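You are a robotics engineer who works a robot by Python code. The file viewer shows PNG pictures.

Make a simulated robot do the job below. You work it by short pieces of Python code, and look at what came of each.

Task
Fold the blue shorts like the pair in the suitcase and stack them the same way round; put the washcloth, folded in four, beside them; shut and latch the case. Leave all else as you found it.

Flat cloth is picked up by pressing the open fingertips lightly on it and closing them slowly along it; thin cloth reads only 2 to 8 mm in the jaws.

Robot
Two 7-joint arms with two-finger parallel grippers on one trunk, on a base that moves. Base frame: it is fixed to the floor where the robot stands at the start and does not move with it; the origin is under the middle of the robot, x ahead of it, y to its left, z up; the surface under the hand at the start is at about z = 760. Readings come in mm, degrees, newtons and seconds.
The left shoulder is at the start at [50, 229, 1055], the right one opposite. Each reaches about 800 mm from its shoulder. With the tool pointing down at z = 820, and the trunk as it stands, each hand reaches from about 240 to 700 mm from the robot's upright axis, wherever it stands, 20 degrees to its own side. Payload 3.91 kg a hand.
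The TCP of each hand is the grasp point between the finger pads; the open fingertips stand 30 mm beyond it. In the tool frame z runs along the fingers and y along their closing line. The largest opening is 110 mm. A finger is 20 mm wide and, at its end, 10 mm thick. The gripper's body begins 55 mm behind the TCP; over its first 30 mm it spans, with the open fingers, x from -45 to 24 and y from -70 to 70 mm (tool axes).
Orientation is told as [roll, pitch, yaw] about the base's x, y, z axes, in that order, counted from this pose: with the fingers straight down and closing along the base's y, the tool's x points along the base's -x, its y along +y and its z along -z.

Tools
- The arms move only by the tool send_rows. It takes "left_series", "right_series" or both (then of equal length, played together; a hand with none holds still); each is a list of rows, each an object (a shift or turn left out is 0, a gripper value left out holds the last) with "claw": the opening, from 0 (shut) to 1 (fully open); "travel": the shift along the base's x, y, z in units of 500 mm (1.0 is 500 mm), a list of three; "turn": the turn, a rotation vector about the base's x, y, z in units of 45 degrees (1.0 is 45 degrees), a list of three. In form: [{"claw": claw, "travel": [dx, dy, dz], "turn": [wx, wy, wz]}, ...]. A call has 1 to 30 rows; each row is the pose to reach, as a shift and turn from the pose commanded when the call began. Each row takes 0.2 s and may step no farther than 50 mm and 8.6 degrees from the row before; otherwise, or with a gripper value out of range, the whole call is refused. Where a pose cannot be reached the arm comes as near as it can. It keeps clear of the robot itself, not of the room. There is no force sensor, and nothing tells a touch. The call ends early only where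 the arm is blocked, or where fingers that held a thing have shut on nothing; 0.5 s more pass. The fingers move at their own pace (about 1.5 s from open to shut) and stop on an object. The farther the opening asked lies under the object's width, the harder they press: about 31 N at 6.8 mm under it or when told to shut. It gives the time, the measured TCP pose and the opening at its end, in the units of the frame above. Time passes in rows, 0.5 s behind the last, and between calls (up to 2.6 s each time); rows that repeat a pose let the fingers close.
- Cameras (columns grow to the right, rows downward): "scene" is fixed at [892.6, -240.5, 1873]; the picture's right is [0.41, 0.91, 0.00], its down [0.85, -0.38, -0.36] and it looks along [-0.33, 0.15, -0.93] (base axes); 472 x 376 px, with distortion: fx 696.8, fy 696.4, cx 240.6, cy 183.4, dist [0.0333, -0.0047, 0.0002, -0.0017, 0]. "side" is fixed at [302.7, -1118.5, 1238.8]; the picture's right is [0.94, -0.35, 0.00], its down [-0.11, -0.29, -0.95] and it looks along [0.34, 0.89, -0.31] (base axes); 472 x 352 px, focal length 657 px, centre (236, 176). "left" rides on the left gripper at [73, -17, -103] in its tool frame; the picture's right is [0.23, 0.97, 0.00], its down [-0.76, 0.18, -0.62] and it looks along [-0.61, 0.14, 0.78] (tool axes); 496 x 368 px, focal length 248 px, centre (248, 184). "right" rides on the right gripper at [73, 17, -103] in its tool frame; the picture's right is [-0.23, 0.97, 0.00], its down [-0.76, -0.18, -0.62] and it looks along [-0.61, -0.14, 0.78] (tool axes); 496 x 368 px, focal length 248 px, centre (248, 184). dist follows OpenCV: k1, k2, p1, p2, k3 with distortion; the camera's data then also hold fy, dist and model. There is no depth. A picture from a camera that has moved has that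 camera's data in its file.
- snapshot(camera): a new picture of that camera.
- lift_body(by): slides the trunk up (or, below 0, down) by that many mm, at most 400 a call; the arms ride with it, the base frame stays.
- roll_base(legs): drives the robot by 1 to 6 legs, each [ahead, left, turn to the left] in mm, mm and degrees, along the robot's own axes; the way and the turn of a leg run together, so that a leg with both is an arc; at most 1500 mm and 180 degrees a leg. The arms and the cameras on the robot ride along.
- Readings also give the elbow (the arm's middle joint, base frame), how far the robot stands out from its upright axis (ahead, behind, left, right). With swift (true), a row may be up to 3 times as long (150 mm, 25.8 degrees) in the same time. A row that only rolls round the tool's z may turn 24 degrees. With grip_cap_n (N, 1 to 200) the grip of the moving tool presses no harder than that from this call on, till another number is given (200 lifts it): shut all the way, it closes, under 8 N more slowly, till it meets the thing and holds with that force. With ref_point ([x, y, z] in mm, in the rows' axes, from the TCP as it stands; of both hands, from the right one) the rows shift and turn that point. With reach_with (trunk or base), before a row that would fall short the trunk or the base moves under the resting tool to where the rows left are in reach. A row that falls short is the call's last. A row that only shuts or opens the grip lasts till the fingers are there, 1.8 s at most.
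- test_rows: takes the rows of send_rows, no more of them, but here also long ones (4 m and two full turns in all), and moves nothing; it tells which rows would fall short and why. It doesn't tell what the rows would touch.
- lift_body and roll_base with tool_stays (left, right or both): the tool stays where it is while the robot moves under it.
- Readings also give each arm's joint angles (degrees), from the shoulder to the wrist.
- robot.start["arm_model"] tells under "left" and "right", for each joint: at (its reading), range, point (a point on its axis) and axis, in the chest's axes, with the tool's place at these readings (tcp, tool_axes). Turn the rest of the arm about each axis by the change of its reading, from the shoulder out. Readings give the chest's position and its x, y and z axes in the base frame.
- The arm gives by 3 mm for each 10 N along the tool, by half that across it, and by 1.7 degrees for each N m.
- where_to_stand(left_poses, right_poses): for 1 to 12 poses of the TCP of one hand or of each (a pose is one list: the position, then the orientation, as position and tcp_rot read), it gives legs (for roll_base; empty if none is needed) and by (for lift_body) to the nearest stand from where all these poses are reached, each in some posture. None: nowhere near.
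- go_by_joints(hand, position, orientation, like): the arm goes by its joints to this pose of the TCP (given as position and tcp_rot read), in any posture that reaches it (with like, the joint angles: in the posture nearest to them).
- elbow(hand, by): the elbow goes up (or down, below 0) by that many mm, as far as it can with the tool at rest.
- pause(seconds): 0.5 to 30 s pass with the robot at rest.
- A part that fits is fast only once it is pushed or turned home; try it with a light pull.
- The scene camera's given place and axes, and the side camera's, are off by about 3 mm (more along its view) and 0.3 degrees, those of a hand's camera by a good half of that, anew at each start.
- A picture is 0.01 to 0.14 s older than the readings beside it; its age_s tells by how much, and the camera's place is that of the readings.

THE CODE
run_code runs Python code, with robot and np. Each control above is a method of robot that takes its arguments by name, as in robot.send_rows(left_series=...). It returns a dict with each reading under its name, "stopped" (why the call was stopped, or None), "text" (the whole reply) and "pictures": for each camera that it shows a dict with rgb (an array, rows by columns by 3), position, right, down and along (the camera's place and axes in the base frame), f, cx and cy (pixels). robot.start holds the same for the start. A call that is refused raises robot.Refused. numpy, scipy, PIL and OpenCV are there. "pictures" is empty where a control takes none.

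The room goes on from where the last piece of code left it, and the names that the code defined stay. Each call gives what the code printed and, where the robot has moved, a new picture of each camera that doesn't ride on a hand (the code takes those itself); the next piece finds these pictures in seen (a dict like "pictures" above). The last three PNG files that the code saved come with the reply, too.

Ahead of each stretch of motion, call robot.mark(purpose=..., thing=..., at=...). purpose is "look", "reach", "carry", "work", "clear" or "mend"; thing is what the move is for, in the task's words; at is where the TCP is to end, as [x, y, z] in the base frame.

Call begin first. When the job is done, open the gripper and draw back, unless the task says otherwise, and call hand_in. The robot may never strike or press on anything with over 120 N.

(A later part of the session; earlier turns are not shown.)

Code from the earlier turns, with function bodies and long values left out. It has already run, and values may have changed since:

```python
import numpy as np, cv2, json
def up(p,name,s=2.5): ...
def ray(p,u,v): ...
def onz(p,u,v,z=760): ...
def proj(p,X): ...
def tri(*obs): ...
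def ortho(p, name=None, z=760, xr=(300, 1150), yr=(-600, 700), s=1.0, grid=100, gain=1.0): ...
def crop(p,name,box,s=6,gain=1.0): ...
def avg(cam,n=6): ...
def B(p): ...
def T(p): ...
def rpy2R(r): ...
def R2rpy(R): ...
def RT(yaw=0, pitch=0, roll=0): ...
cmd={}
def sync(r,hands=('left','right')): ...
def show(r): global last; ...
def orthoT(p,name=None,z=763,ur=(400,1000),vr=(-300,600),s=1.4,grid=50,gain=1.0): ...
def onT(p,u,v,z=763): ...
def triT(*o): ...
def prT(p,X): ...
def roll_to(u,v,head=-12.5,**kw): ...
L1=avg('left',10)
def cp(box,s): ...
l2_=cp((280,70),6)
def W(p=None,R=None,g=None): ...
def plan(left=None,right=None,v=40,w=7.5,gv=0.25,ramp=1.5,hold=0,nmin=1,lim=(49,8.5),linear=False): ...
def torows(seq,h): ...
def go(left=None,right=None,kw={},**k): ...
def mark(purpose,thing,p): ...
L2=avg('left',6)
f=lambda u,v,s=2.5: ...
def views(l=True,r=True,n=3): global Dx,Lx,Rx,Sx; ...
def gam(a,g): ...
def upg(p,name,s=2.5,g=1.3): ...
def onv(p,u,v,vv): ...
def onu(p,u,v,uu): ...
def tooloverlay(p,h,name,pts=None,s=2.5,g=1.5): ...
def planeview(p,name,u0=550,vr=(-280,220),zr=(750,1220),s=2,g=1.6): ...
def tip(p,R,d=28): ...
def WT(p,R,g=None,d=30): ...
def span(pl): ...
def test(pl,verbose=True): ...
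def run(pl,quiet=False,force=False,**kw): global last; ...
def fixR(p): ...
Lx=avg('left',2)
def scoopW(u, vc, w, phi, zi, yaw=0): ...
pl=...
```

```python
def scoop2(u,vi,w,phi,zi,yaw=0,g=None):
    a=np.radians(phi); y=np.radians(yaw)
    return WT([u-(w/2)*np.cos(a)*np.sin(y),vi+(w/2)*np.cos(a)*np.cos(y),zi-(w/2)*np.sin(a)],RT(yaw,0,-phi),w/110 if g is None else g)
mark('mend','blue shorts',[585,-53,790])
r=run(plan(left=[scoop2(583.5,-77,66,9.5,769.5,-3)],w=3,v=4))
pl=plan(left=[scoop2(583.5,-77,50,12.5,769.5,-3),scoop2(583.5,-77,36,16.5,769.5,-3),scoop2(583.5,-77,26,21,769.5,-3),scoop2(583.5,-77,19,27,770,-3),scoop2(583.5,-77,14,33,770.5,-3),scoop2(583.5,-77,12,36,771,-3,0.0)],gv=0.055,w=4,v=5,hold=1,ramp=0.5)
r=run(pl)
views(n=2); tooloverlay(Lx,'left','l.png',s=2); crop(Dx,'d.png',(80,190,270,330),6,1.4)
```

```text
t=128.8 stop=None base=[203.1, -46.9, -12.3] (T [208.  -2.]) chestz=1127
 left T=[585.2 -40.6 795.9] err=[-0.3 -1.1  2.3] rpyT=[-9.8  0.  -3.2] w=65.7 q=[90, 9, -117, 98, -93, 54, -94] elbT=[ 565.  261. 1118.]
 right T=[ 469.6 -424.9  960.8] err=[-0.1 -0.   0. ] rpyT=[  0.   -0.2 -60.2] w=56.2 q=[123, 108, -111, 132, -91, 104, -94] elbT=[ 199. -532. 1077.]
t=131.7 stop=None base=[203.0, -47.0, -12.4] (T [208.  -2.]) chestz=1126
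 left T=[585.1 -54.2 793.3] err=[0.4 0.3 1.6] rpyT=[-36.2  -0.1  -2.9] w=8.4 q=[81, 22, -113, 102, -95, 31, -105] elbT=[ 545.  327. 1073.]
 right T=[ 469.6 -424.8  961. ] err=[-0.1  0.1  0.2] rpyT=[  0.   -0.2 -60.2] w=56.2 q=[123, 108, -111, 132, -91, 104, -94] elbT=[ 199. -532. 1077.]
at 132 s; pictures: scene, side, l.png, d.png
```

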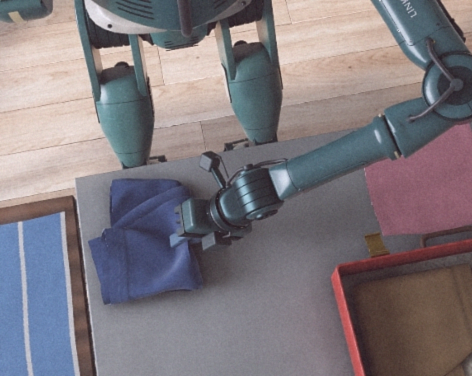

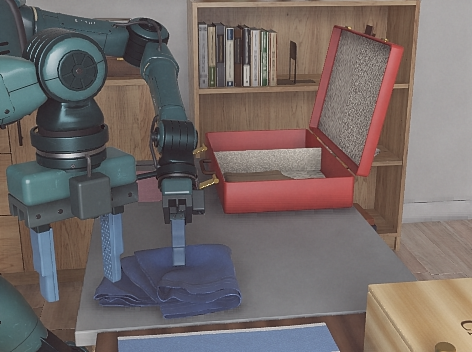

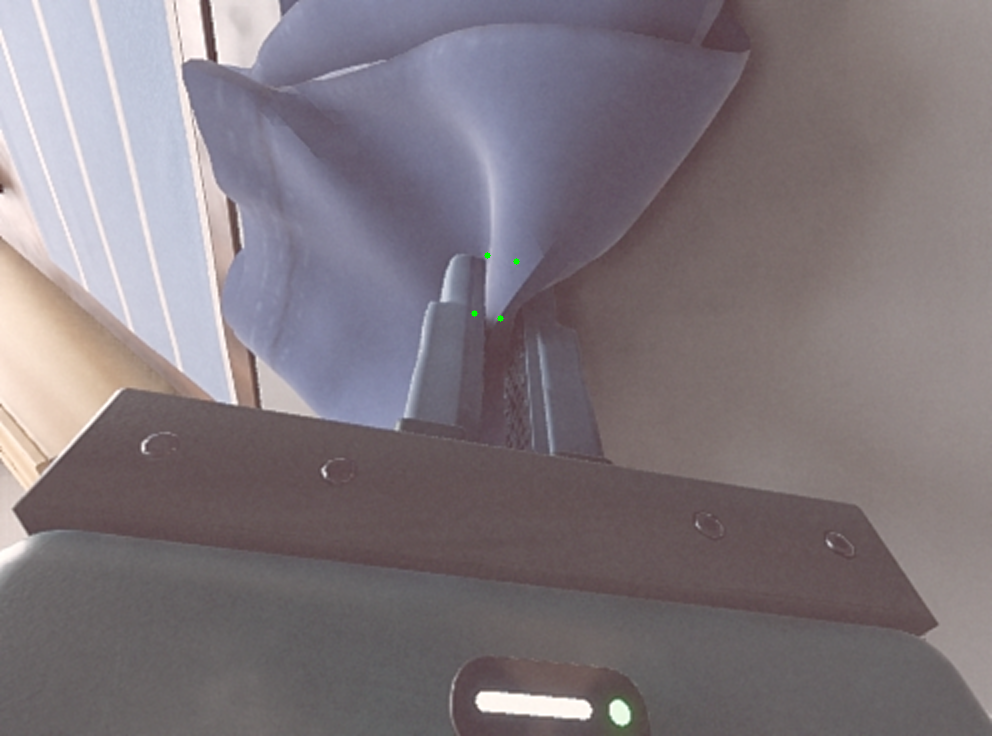

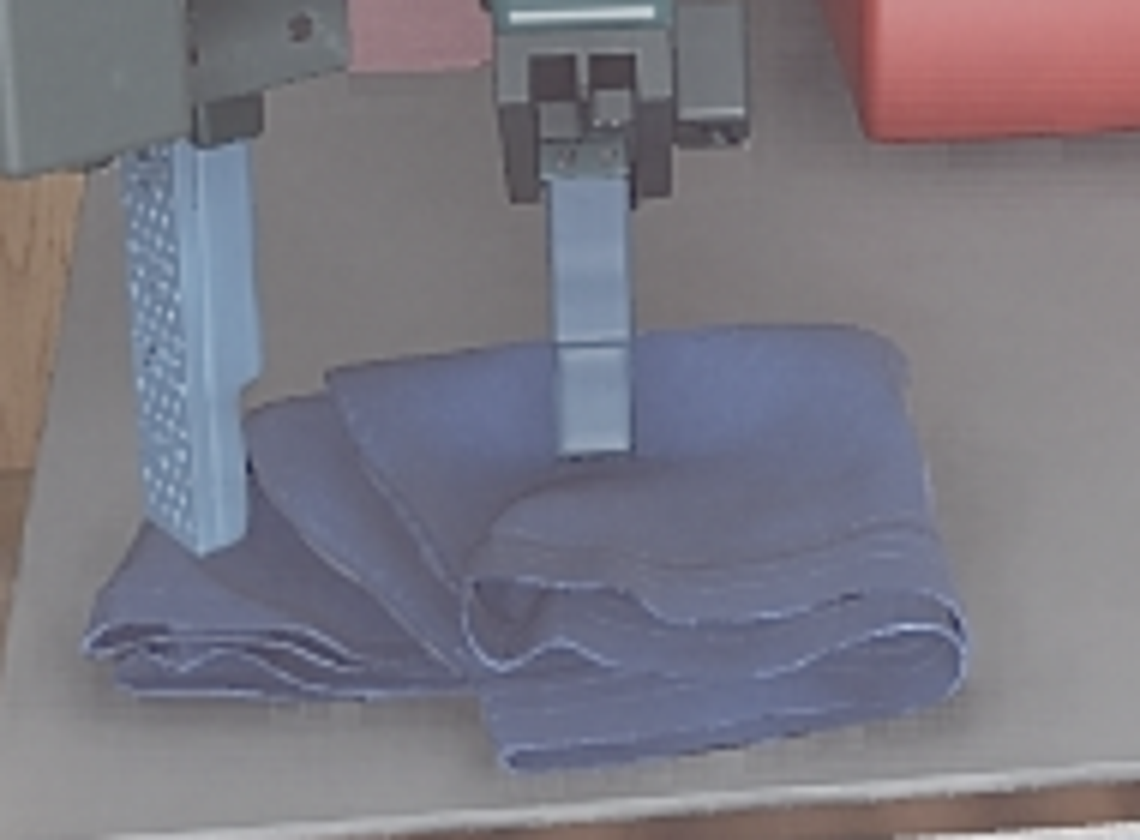

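```python
mark('carry','blue shorts',[620,-55,975])
pl=plan(left=[WT([586,-76,800],RT(-3,0,-34)),WT([595,-85,880],RT(3,0,-24)),WT([620,-70,950],RT(20,0,-12))],v=[14,24,26])
r=run(pl)
views(n=1); tooloverlay(Lx,'left','l.png',s=2); crop(Dx,'d.png',(80,70,290,310),4,1.4); upg(Sx,'s.png',2.5,1.5)
```

```text
t=134.3 stop=None base=[203.0, -47.0, -12.4] (T [208.  -2.]) chestz=1126
 left T=[617.9 -63.7 979.8] err=[0.1 0.5 0.5] rpyT=[-12.2  -0.1  20.1] w=8.0 q=[109, 10, -104, 98, -76, 66, -76] elbT=[ 550.  264. 1222.]
 right T=[ 469.7 -424.9  960.8] err=[0. 0. 0.] rpyT=[ -0.   -0.2 -60.1] w=56.2 q=[123, 108, -111, 132, -91, 104, -94] elbT=[ 199. -532. 1077.]
at 135 s; pictures: scene, side, l.png, d.png, s.png
```

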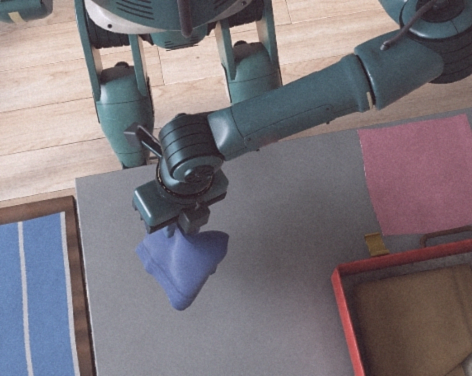

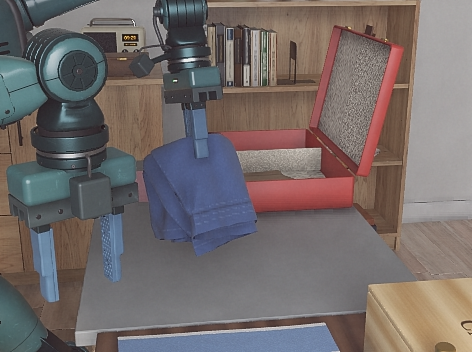

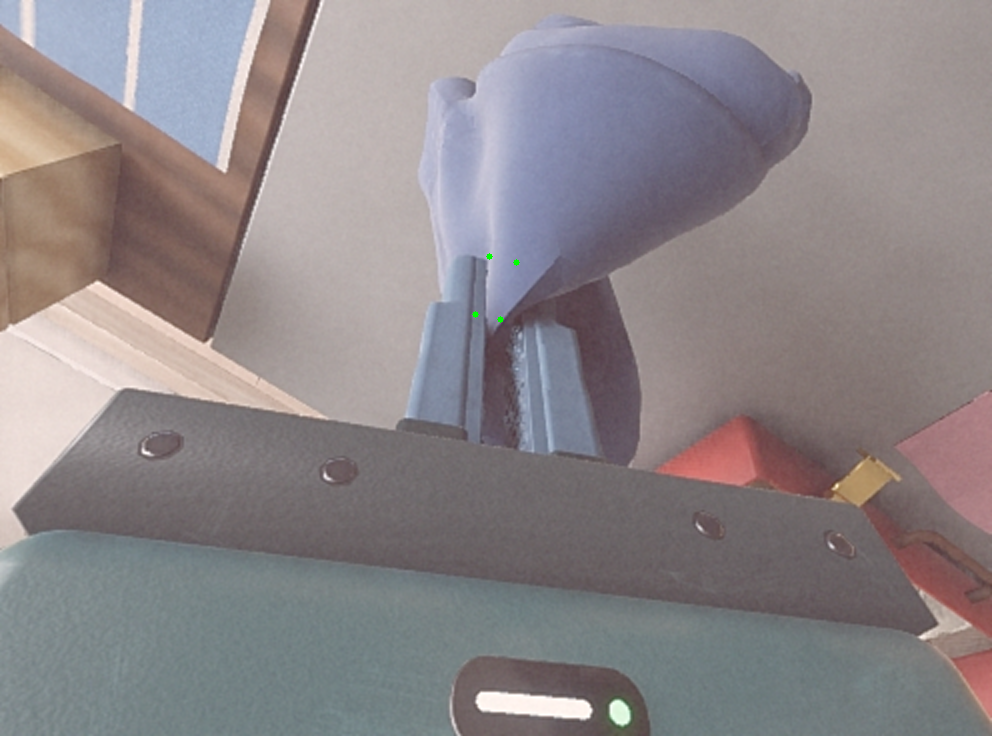

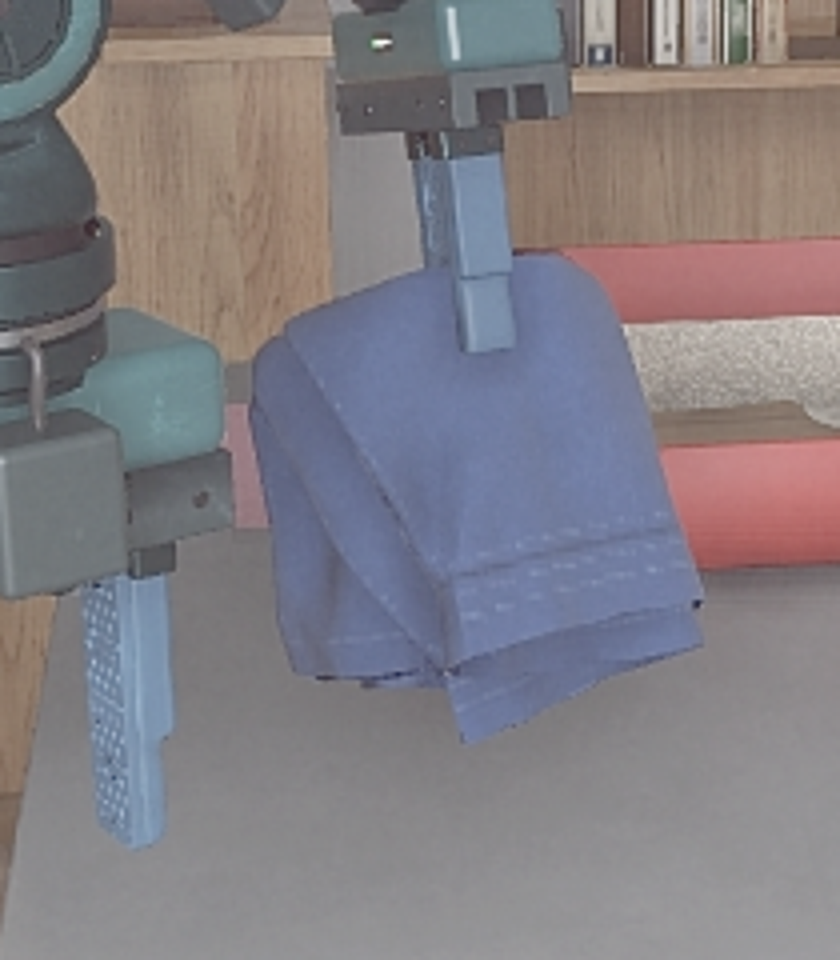

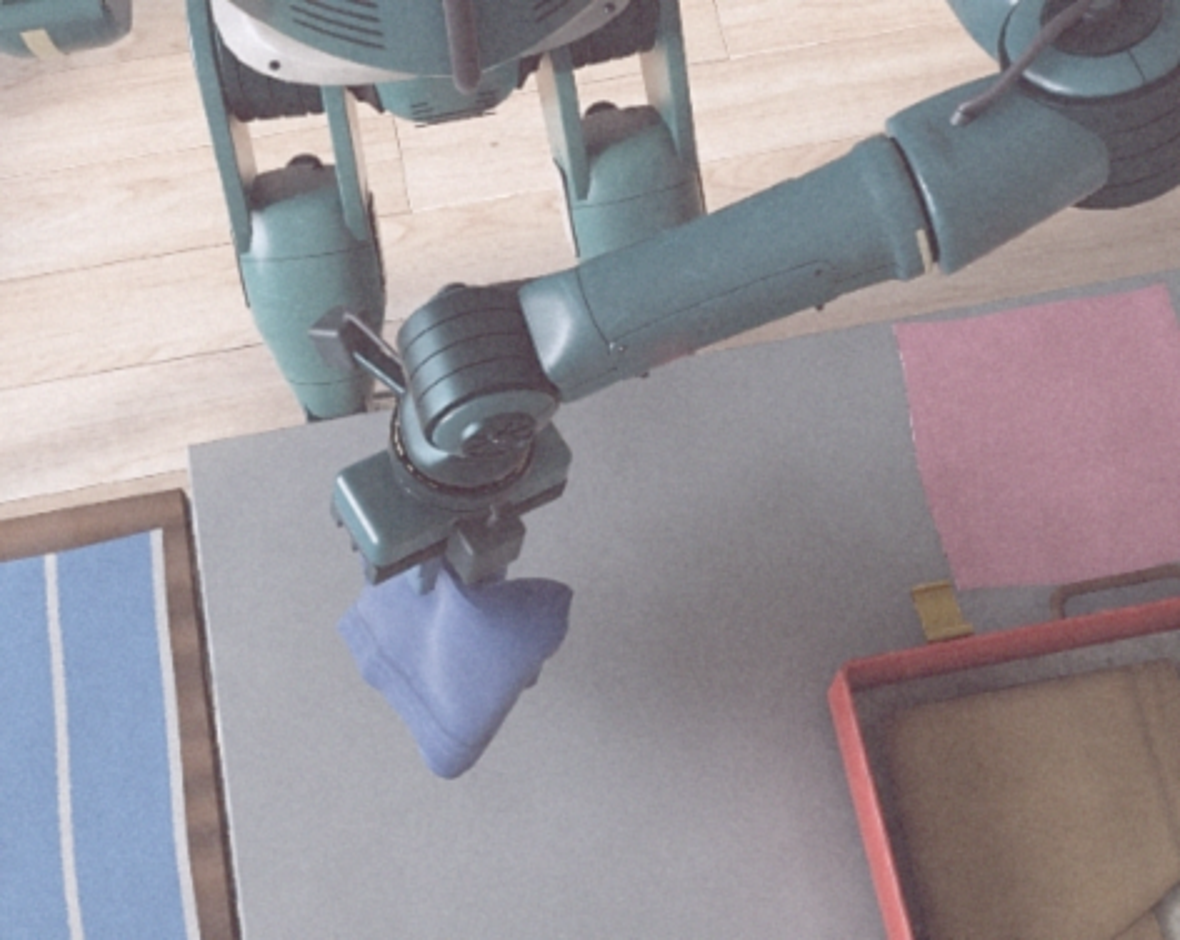

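```python
mark('carry','blue shorts',tip([800,295,975],RT(177,0,-52),30))
pl=plan(left=[WT([675,-5,988],RT(70,0,-14)),WT([745,130,995],RT(125,0,-26)),WT([800,295,975],RT(177,0,-52))],v=30,w=7.8,ramp=2)
r=run(pl)
views(n=1); tooloverlay(Lx,'left','l.png',s=2); crop(Dx,'d.png',(180,20,400,230),5,1.4); crop(Sx,'s.png',(272,176,472,376),5,1.7)
```

```text
t=140.4 stop=None base=[203.0, -47.0, -12.4] (T [208.  -2.]) chestz=1126
 left T=[798.2 271.  993.7] err=[-0.6 -0.4  0.2] rpyT=[-52.1  -0.2 177. ] w=7.6 q=[108, 11, -131, 62, -96, 100, 38] elbT=[ 552.  275. 1209.]
 right T=[ 469.8 -424.9  960.7] err=[ 0.1  0.  -0.1] rpyT=[  0.   -0.2 -60.2] w=56.2 q=[123, 108, -111, 132, -91, 104, -94] elbT=[ 199. -532. 1077.]
at 141 s; pictures: scene, side, l.png, d.png, s.png
```

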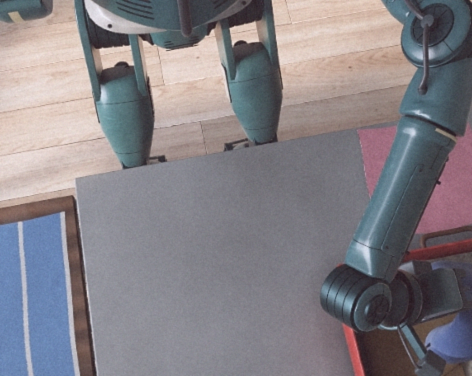

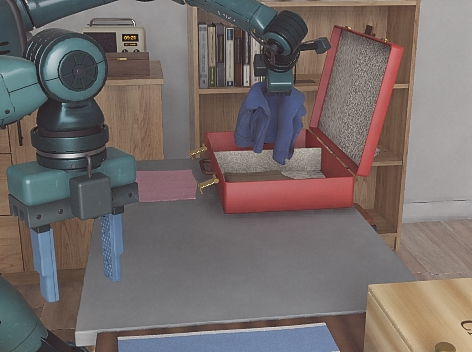

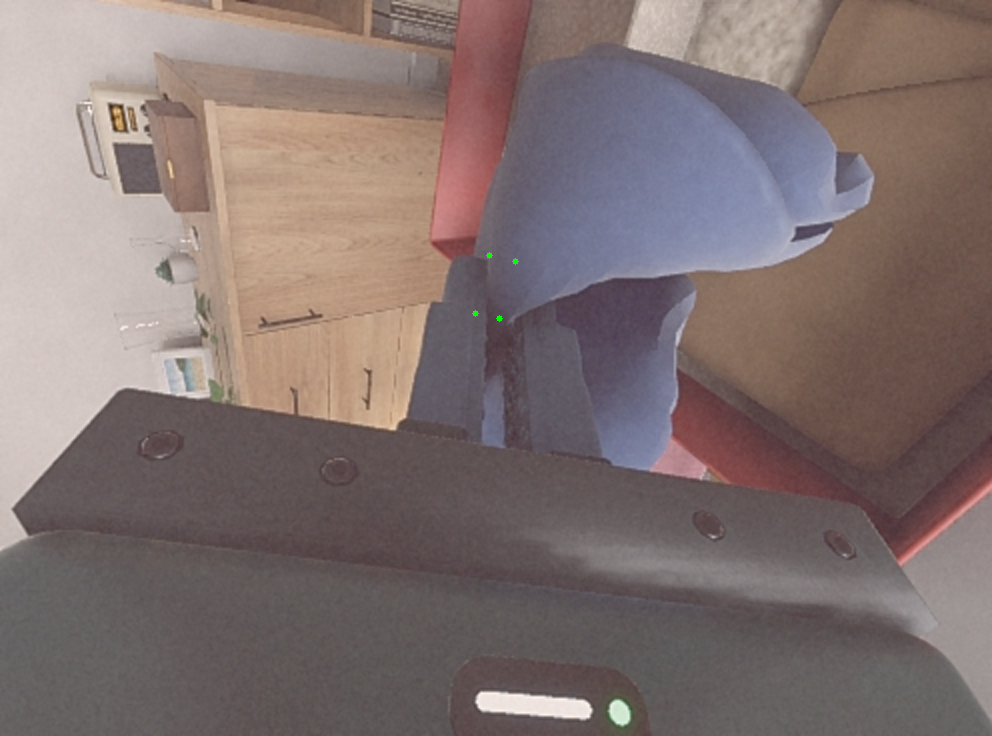

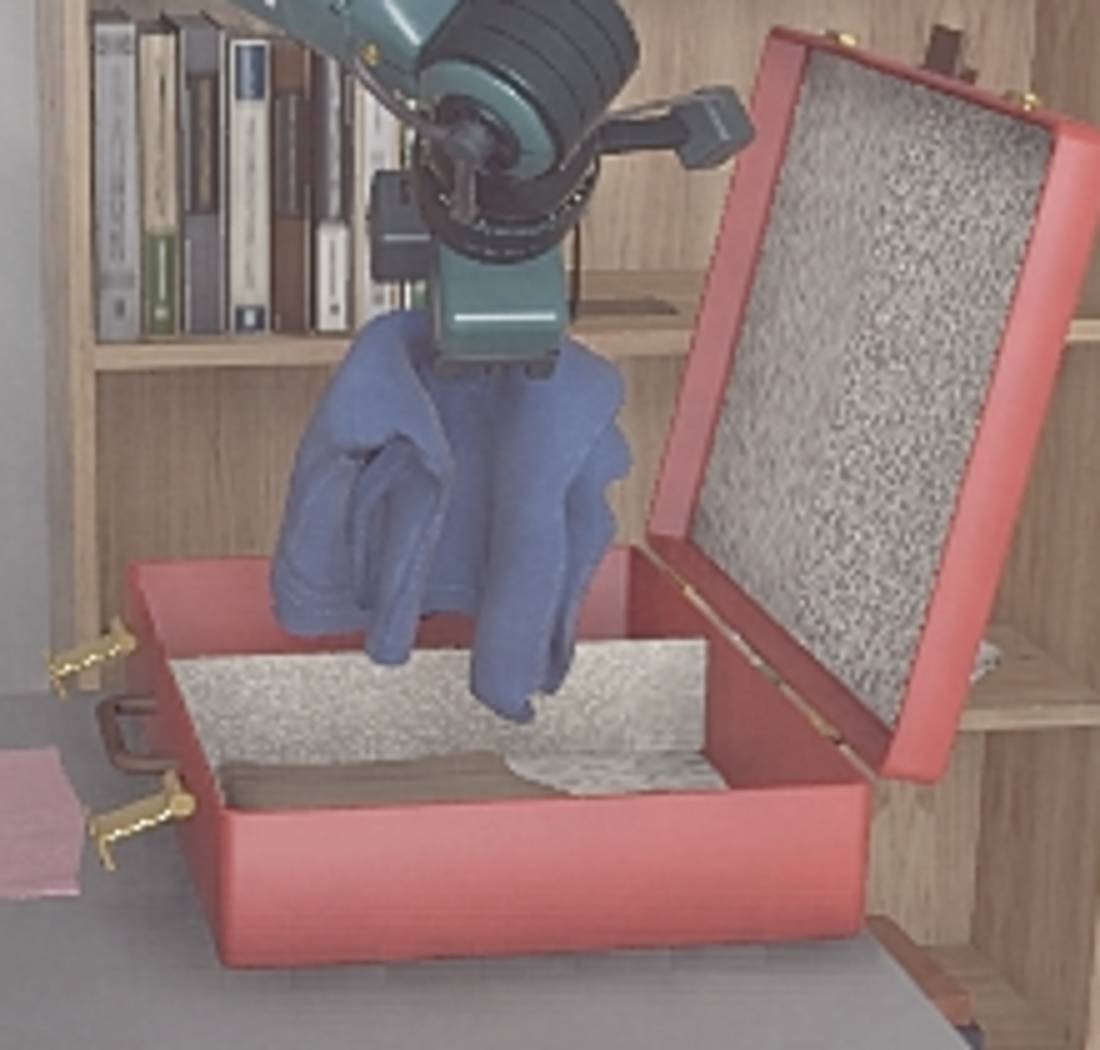

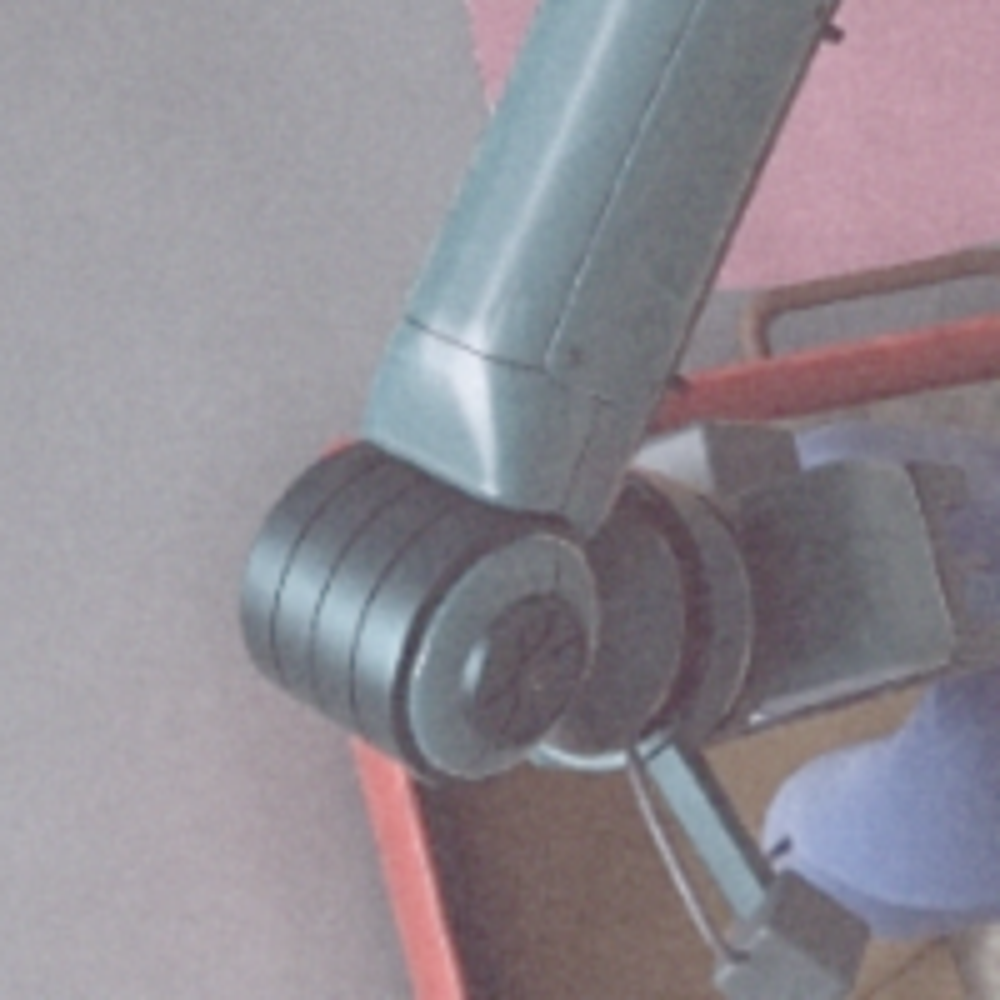

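```python
mark('carry','blue shorts',tip([800,365,972],RT(177,0,18),30))
pl=plan(left=[WT([800,335,976],RT(177,0,-15)),WT([800,365,972],RT(177,0,18))],v=20,w=7,ramp=2)
r=run(pl)
views(n=1); tooloverlay(Lx,'left','l.png',s=2); crop(Dx,'d.png',(180,20,400,230),5,1.4)
```

```text
t=144.2 stop=None base=[203.0, -47.0, -12.4] (T [208.  -2.]) chestz=1126
 left T=[ 800.8  374.8 1000.8] err=[0.3 0.5 0.3] rpyT=[ 17.9   0.  176.9] w=7.6 q=[101, 39, -104, 40, -61, 93, -3] elbT=[ 504.  409. 1169.]
 right T=[ 469.8 -425.   960.7] err=[ 0.1 -0.1 -0.1] rpyT=[  0.   -0.2 -60.2] w=56.2 q=[123, 108, -111, 132, -91, 104, -94] elbT=[ 199. -532. 1077.]
at 145 s; pictures: scene, side, l.png, d.png
```

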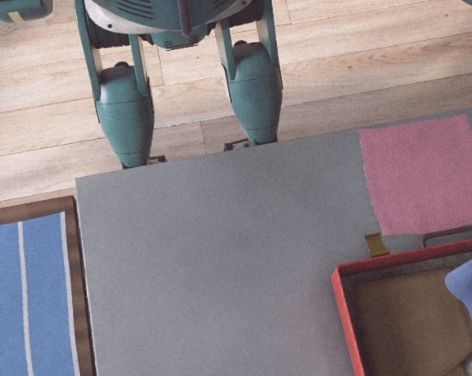

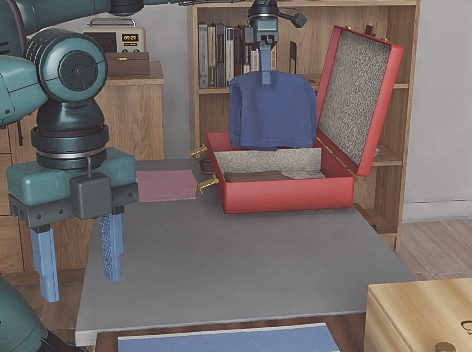

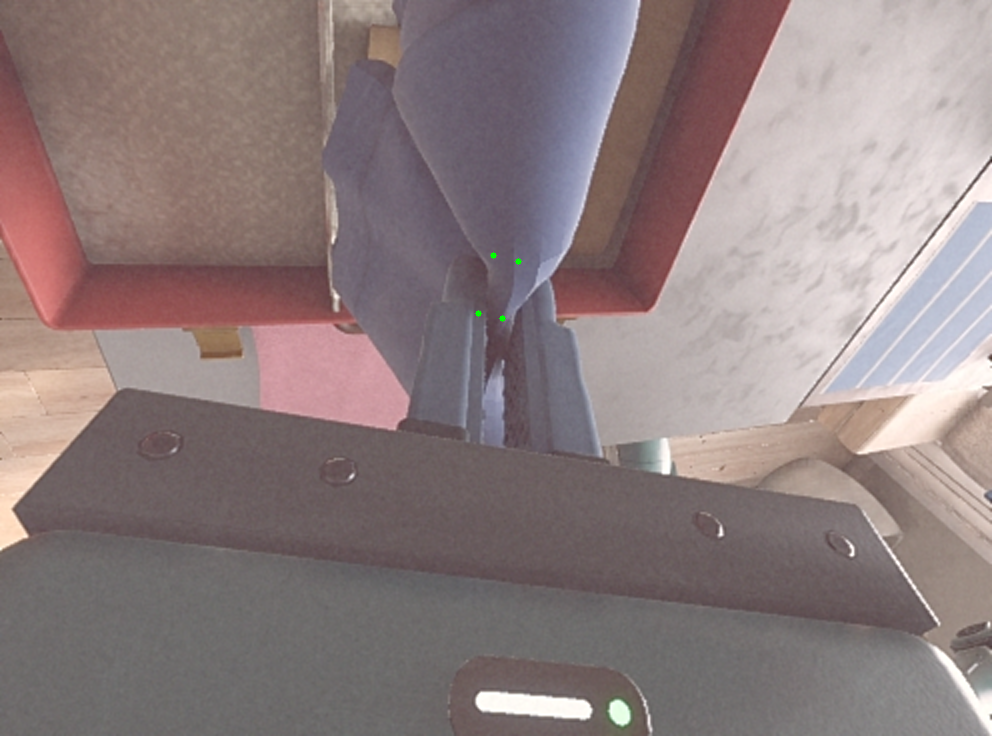

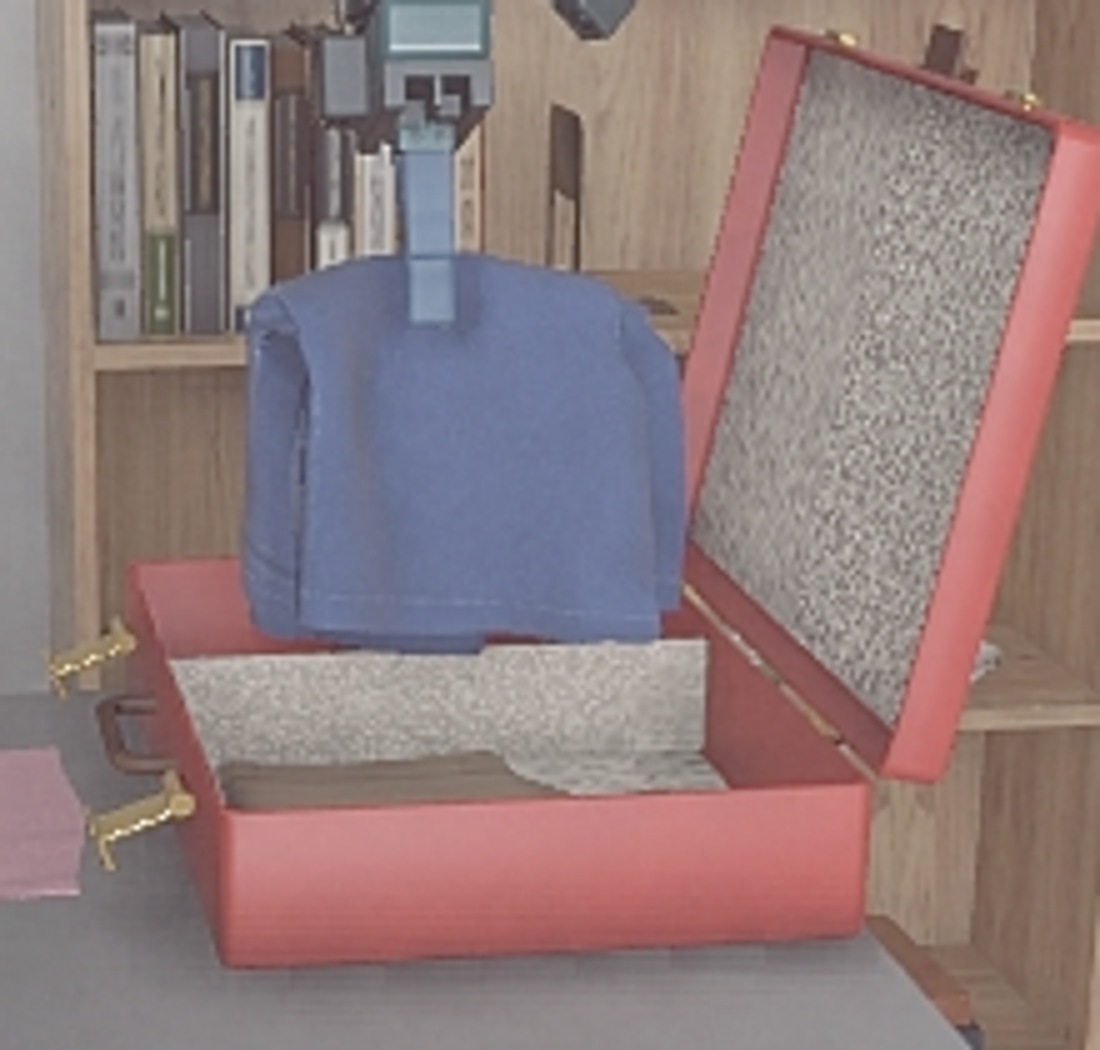

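```python
d5=cp((180,20),5)
print('cam',T(Lx['position']).round())
print('near edge',onv(Dx,*d5(243,560),390),'far edge',onv(Dx,*d5(686,500),360),'leg bottom',onv(Dx,*d5(650,640),345),onv(Dx,*d5(305,632),345),'waist bottom',onv(Dx,*d5(450,652),400),onv(Dx,*d5(270,638),400),'tip',onv(Dx,*d5(432,324),353))
print('waist end',[onT(Lx,*f(324,158,2),z) for z in (830,845)],[onT(Lx,*f(360,62,2),z) for z in (830,845)],[onT(Lx,*f(335,290,2),z) for z in (830,845)])
print('divider',triT((Lx,*f(337,310,2)),(Dx,*d5(170,660))),[onT(Lx,*f(326,20,2),z) for z in (760,810)])
print('inner floor corners',onT(Lx,*f(87,264,2),760),onT(Lx,*f(620,268,2),760),'top corners',onT(Lx,*f(48,328,2),823),onT(Lx,*f(655,311,2),823))
print('tan corner',[onT(Lx,*f(369,27,2),z) for z in (770,778,786)])
print('tan corner tri',triT((Lx,*f(369,27,2)),(L1,*l2_(775,765)),(L2,*f(797,570))))
```

```text
cam [ 876.  418. 1093.]
near edge [724. 390. 876.] far edge [919. 360. 904.] leg bottom [901. 345. 844.] [745. 345. 854.] waist bottom [821. 400. 826.] [738. 400. 836.] tip [802. 353. 987.]
waist end [array([786.3, 408.8, 830. ]), array([791.4, 409.3, 845. ])] [array([829.5, 391.9, 830. ]), array([832.2, 393.4, 845. ])] [array([710.9, 405.6, 830. ]), array([720.3, 406.3, 845. ])]
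divider (array([693. , 404.8, 826.1]), [0.9, 0.9]) [array([834.5, 402.5, 760. ]), array([840.7, 404.9, 810. ])]
inner floor corners [686.9 548.  760. ] [687.7 162.2 760. ] top corners [684.1 551.2 823. ] [685.1 163.1 823. ]
tan corner [array([835.8, 381.4, 770. ]), array([836.8, 382.3, 778. ]), array([837.8, 383.2, 786. ])]
tan corner tri (array([835.6, 382.1, 774.1]), [0.8, 2.1, 1.4])
at 145 s; pictures: none, as the robot has not moved
```

```python
Lw=[WT([799,340,968],RT(177,0,17)),WT([799,343,945],RT(177,0,16)),WT([799,372,915],RT(178,0,14)),WT([799,368,902],RT(178,0,13)),WT([799,340,893],RT(179,0,10)),WT([799,305,868],RT(180,0,3)),WT([799,265,830],RT(180,0,-10)),WT([799,238,803],RT(180,0,-22))]
pl=plan(left=Lw,v=[14,14,14,10,12,16,18,14],ramp=1.5)
mark('carry','blue shorts',tip([799,238,803],RT(180,0,-22),30))
r=run(pl)
views(n=2); tooloverlay(Lx,'left','l.png',s=2.5); crop(Dx,'d.png',(180,60,400,230),5,1.4); crop(Sx,'s.png',(272,176,472,376),5,1.7)
```

```text
t=149.8 stop=None base=[203.0, -47.0, -12.3] (T [208.  -2.]) chestz=1126
 left T=[798.9 227.2 831.4] err=[-0.1  0.4  0.6] rpyT=[-2.200e+01  1.000e-01 -1.799e+02] w=7.6 q=[93, 15, -124, 55, -86, 78, 40] elbT=[ 560.  293. 1129.]
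 right T=[ 469.7 -424.9  960.8] err=[0. 0. 0.] rpyT=[ -0.   -0.2 -60.1] w=56.2 q=[123, 108, -111, 132, -91, 104, -94] elbT=[ 199. -532. 1077.]
at 150 s; pictures: scene, side, l.png, d.png, s.png
```

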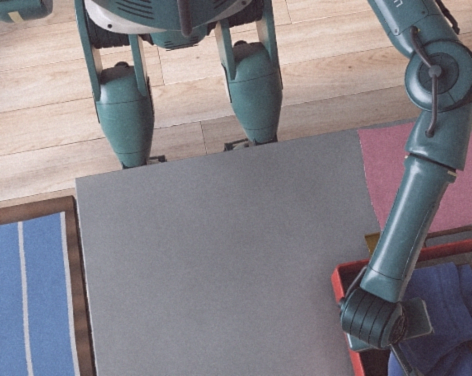

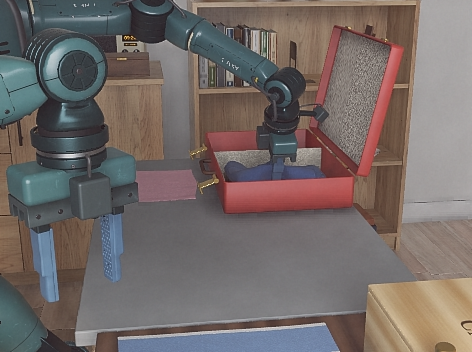

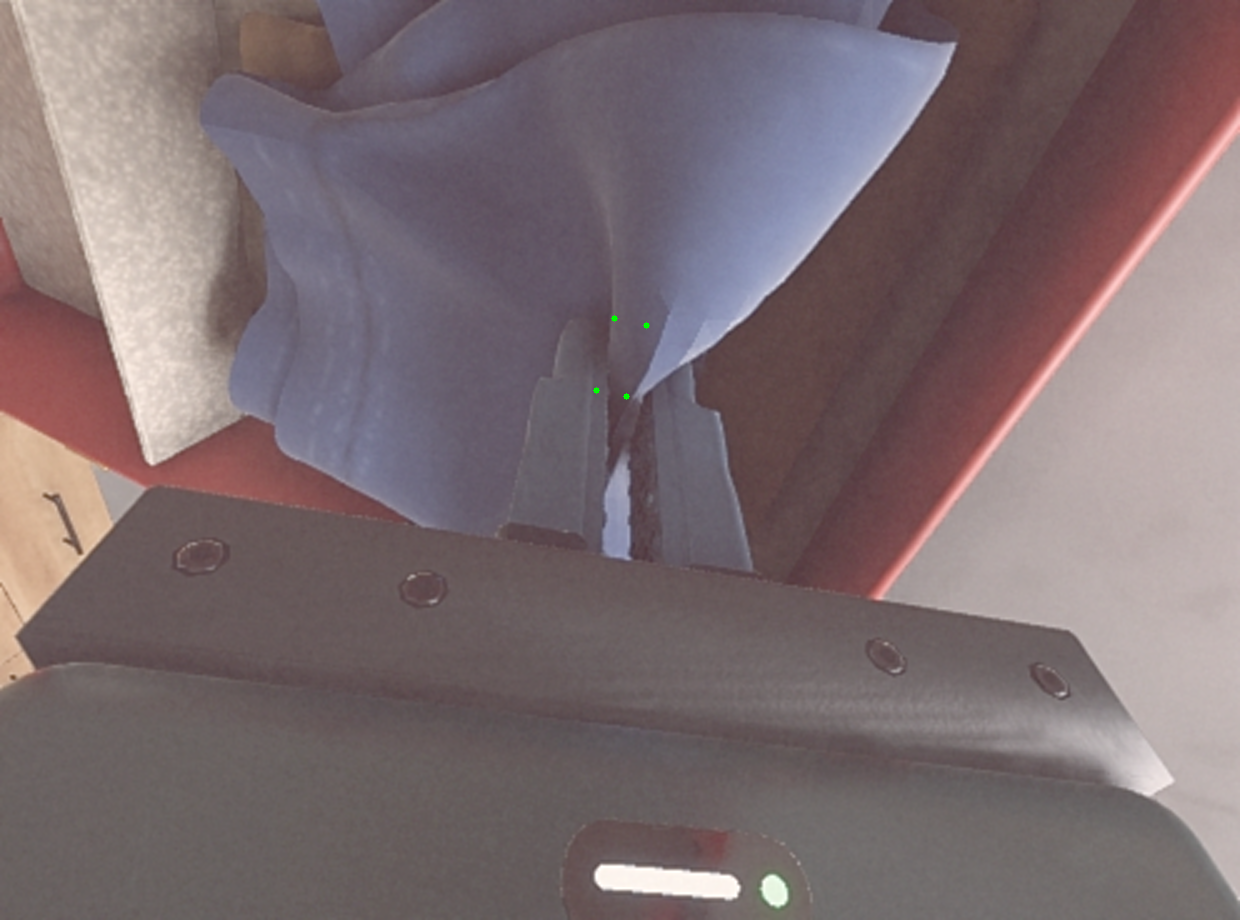

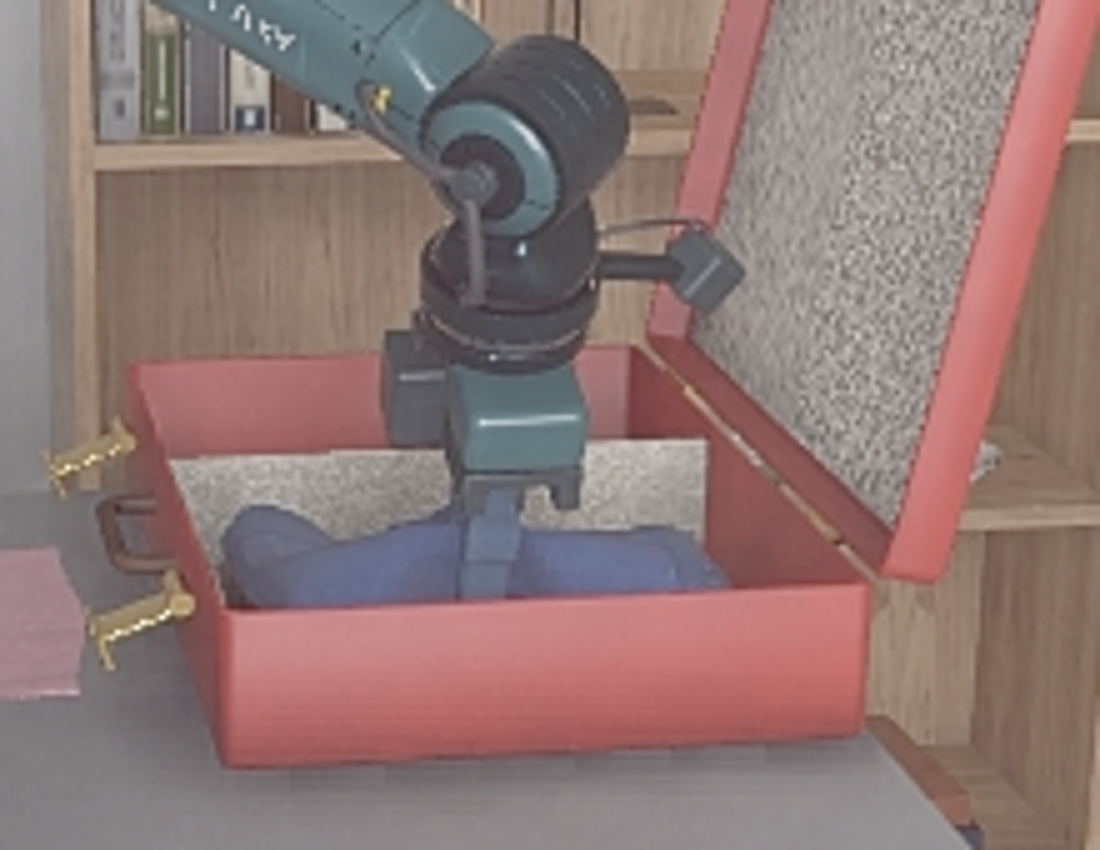

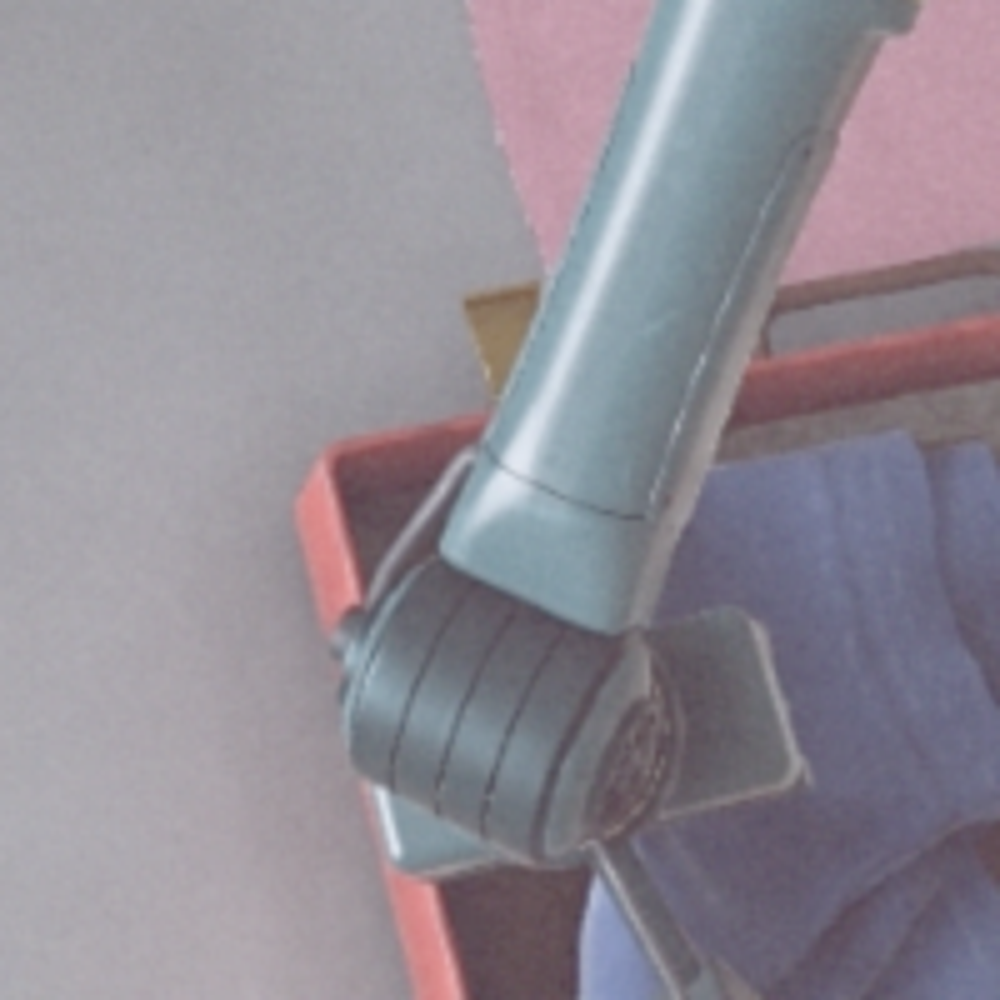

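```python
mark('carry','blue shorts',tip([235,235,791],RT(180,0,-35),30)*[0,1,1]+[799,0,0])
r=run(plan(left=[WT([799,235,791],RT(180,0,-35))],v=8,w=5),quiet=True)
mark('clear','blue shorts',[770,235,1000])
pl=plan(left=[WT([799,240,795],RT(180,0,-35),0.25),WT([799,222,806],RT(180,0,-35),0.27),WT([799,207,835],RT(180,0,-33),0.3),WT([795,205,890],RT(175,0,-20),0.4),WT([765,235,975],RT(160,0,-5),0.5)],v=[8,10,16,28,36],gv=0.09)
r=run(pl)
views(n=4); orthoT(Lx,'o1.png',z=795,ur=(640,960),vr=(130,470),s=3,gain=1.6); crop(Dx,'d.png',(180,100,400,230),5,1.4); crop(Sx,'s.png',(272,176,472,376),5,1.7)
```

```text
t=154.3 stop=None base=[203.0, -47.0, -12.4] (T [208.  -2.]) chestz=1125
 left T=[ 763.7  233.  1005.3] err=[-0.4  0.5  0.4] rpyT=[ -5.   0. 160.] w=53.6 q=[108, 34, -107, 76, -79, 89, 18] elbT=[ 510.  388. 1202.]
 right T=[ 469.7 -425.   960.8] err=[ 0.  -0.1  0. ] rpyT=[  0.   -0.2 -60.2] w=56.2 q=[123, 108, -111, 132, -90, 104, -94] elbT=[ 199. -532. 1076.]
at 154 s; pictures: scene, side, o1.png, d.png, s.png
```

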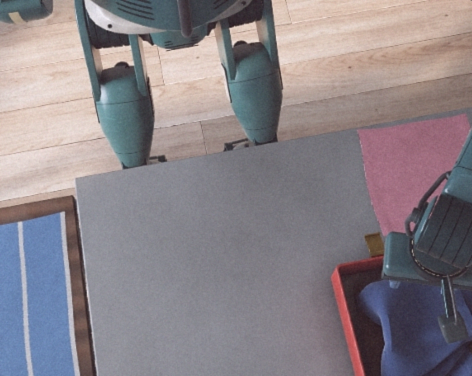

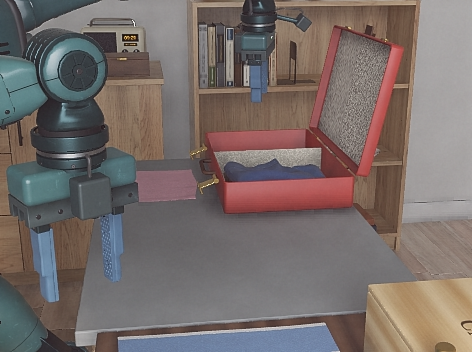

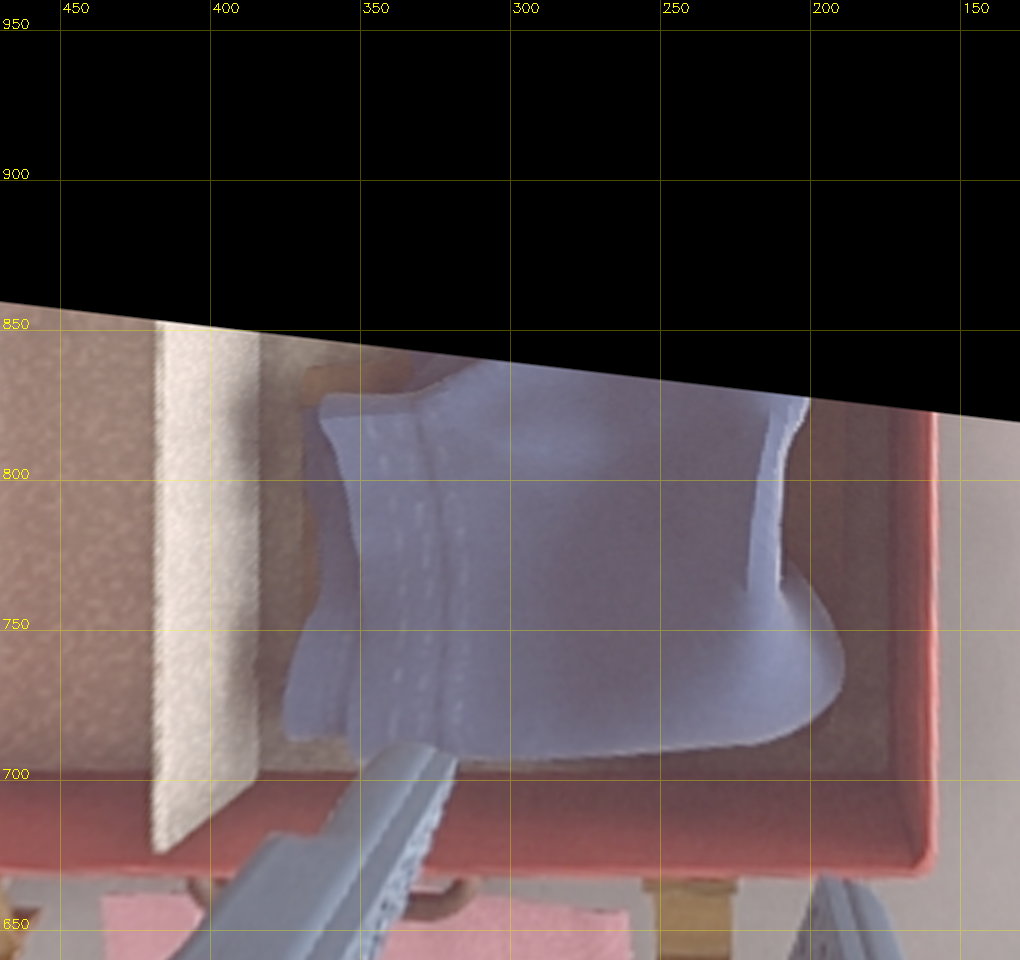

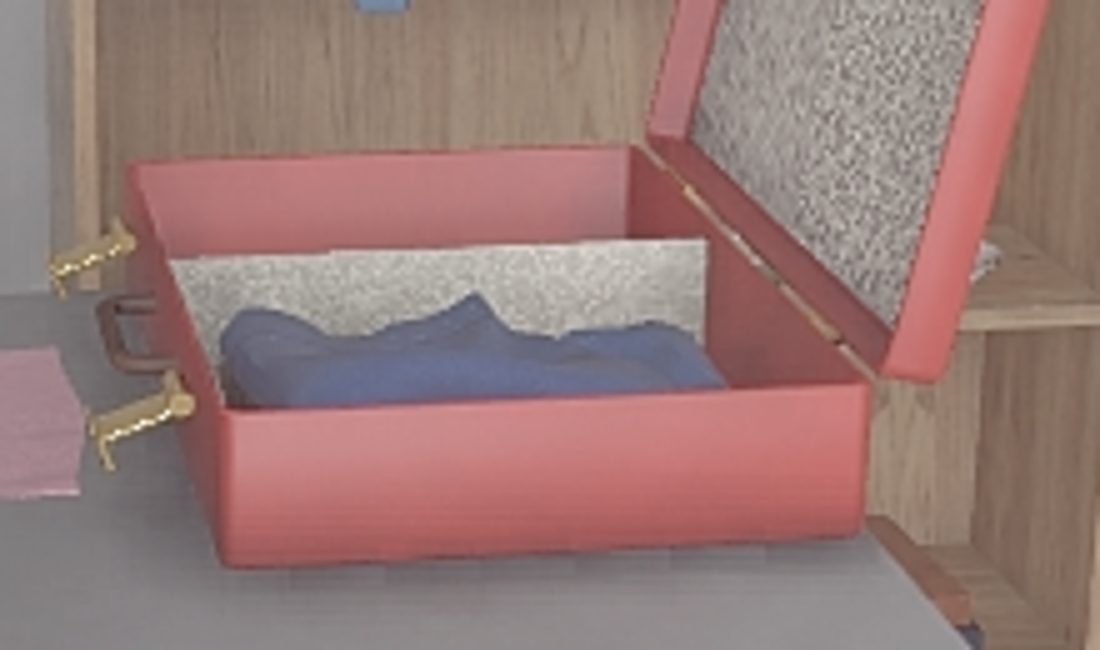

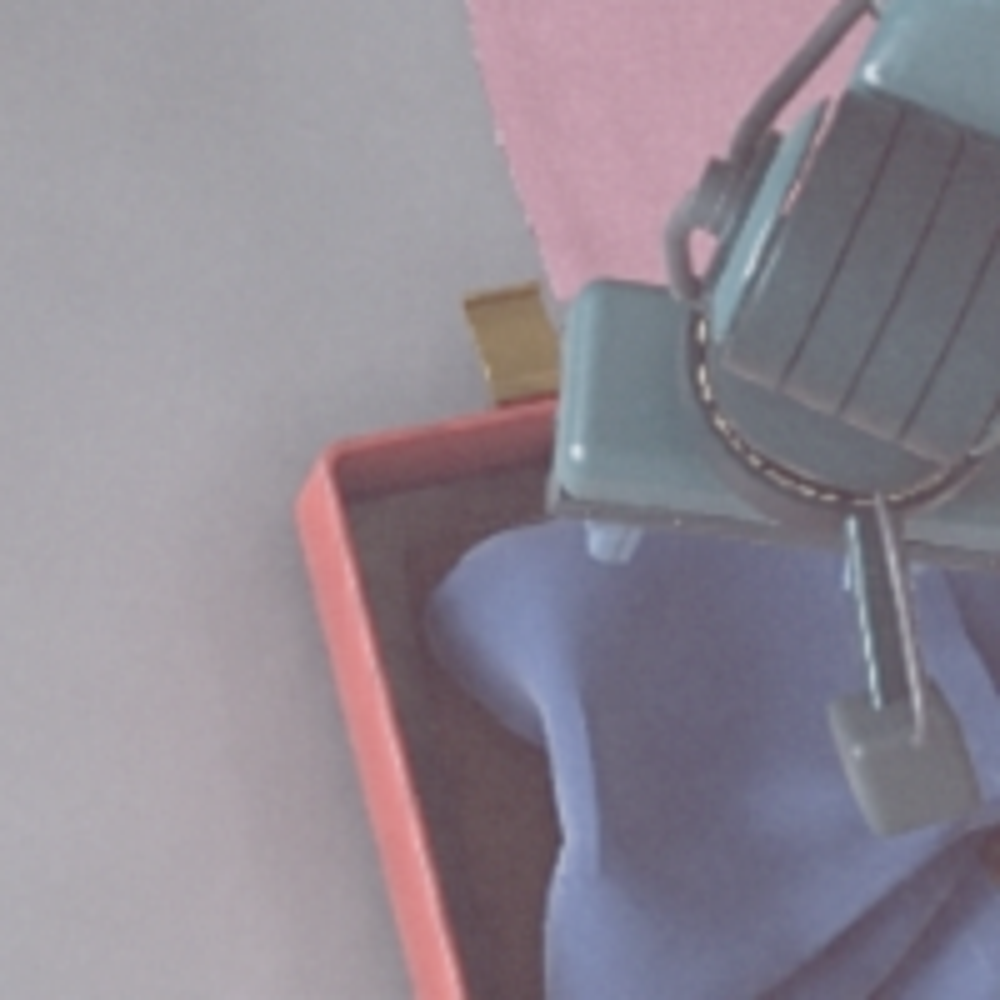

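```python
d6=cp((180,100),5); s6=cp((272,176),5)
print('ridge by side',[onv(Dx,*d6(440,356),v) for v in (205,215,225)],[onv(Dx,*d6(330,372),v) for v in (200,215)],'waist peak',onv(Dx,*d6(475,292),362),onv(Dx,*d6(260,310),355))
upg(Lx,'l.png',2.5,1.6)
for z in (795,810,825): print(z,onT(Sx,*s6(575,780),z), T(onz(Lx,*proj(Lx,B([790,215,795])),z)).round(1))
```

```text
ridge by side [array([779., 205., 840.]), array([781., 215., 836.]), array([783., 225., 833.])] [array([734., 200., 837.]), array([736., 215., 832.])] waist peak [825. 362. 818.] [727. 355. 816.]
795 [796.2 212.2 795. ] [790. 215. 795.]
810 [797.9 208.6 810. ] [792.2 215.  810. ]
825 [799.7 205.1 825. ] [794.3 215.  825. ]
at 154 s; pictures: l.png
```

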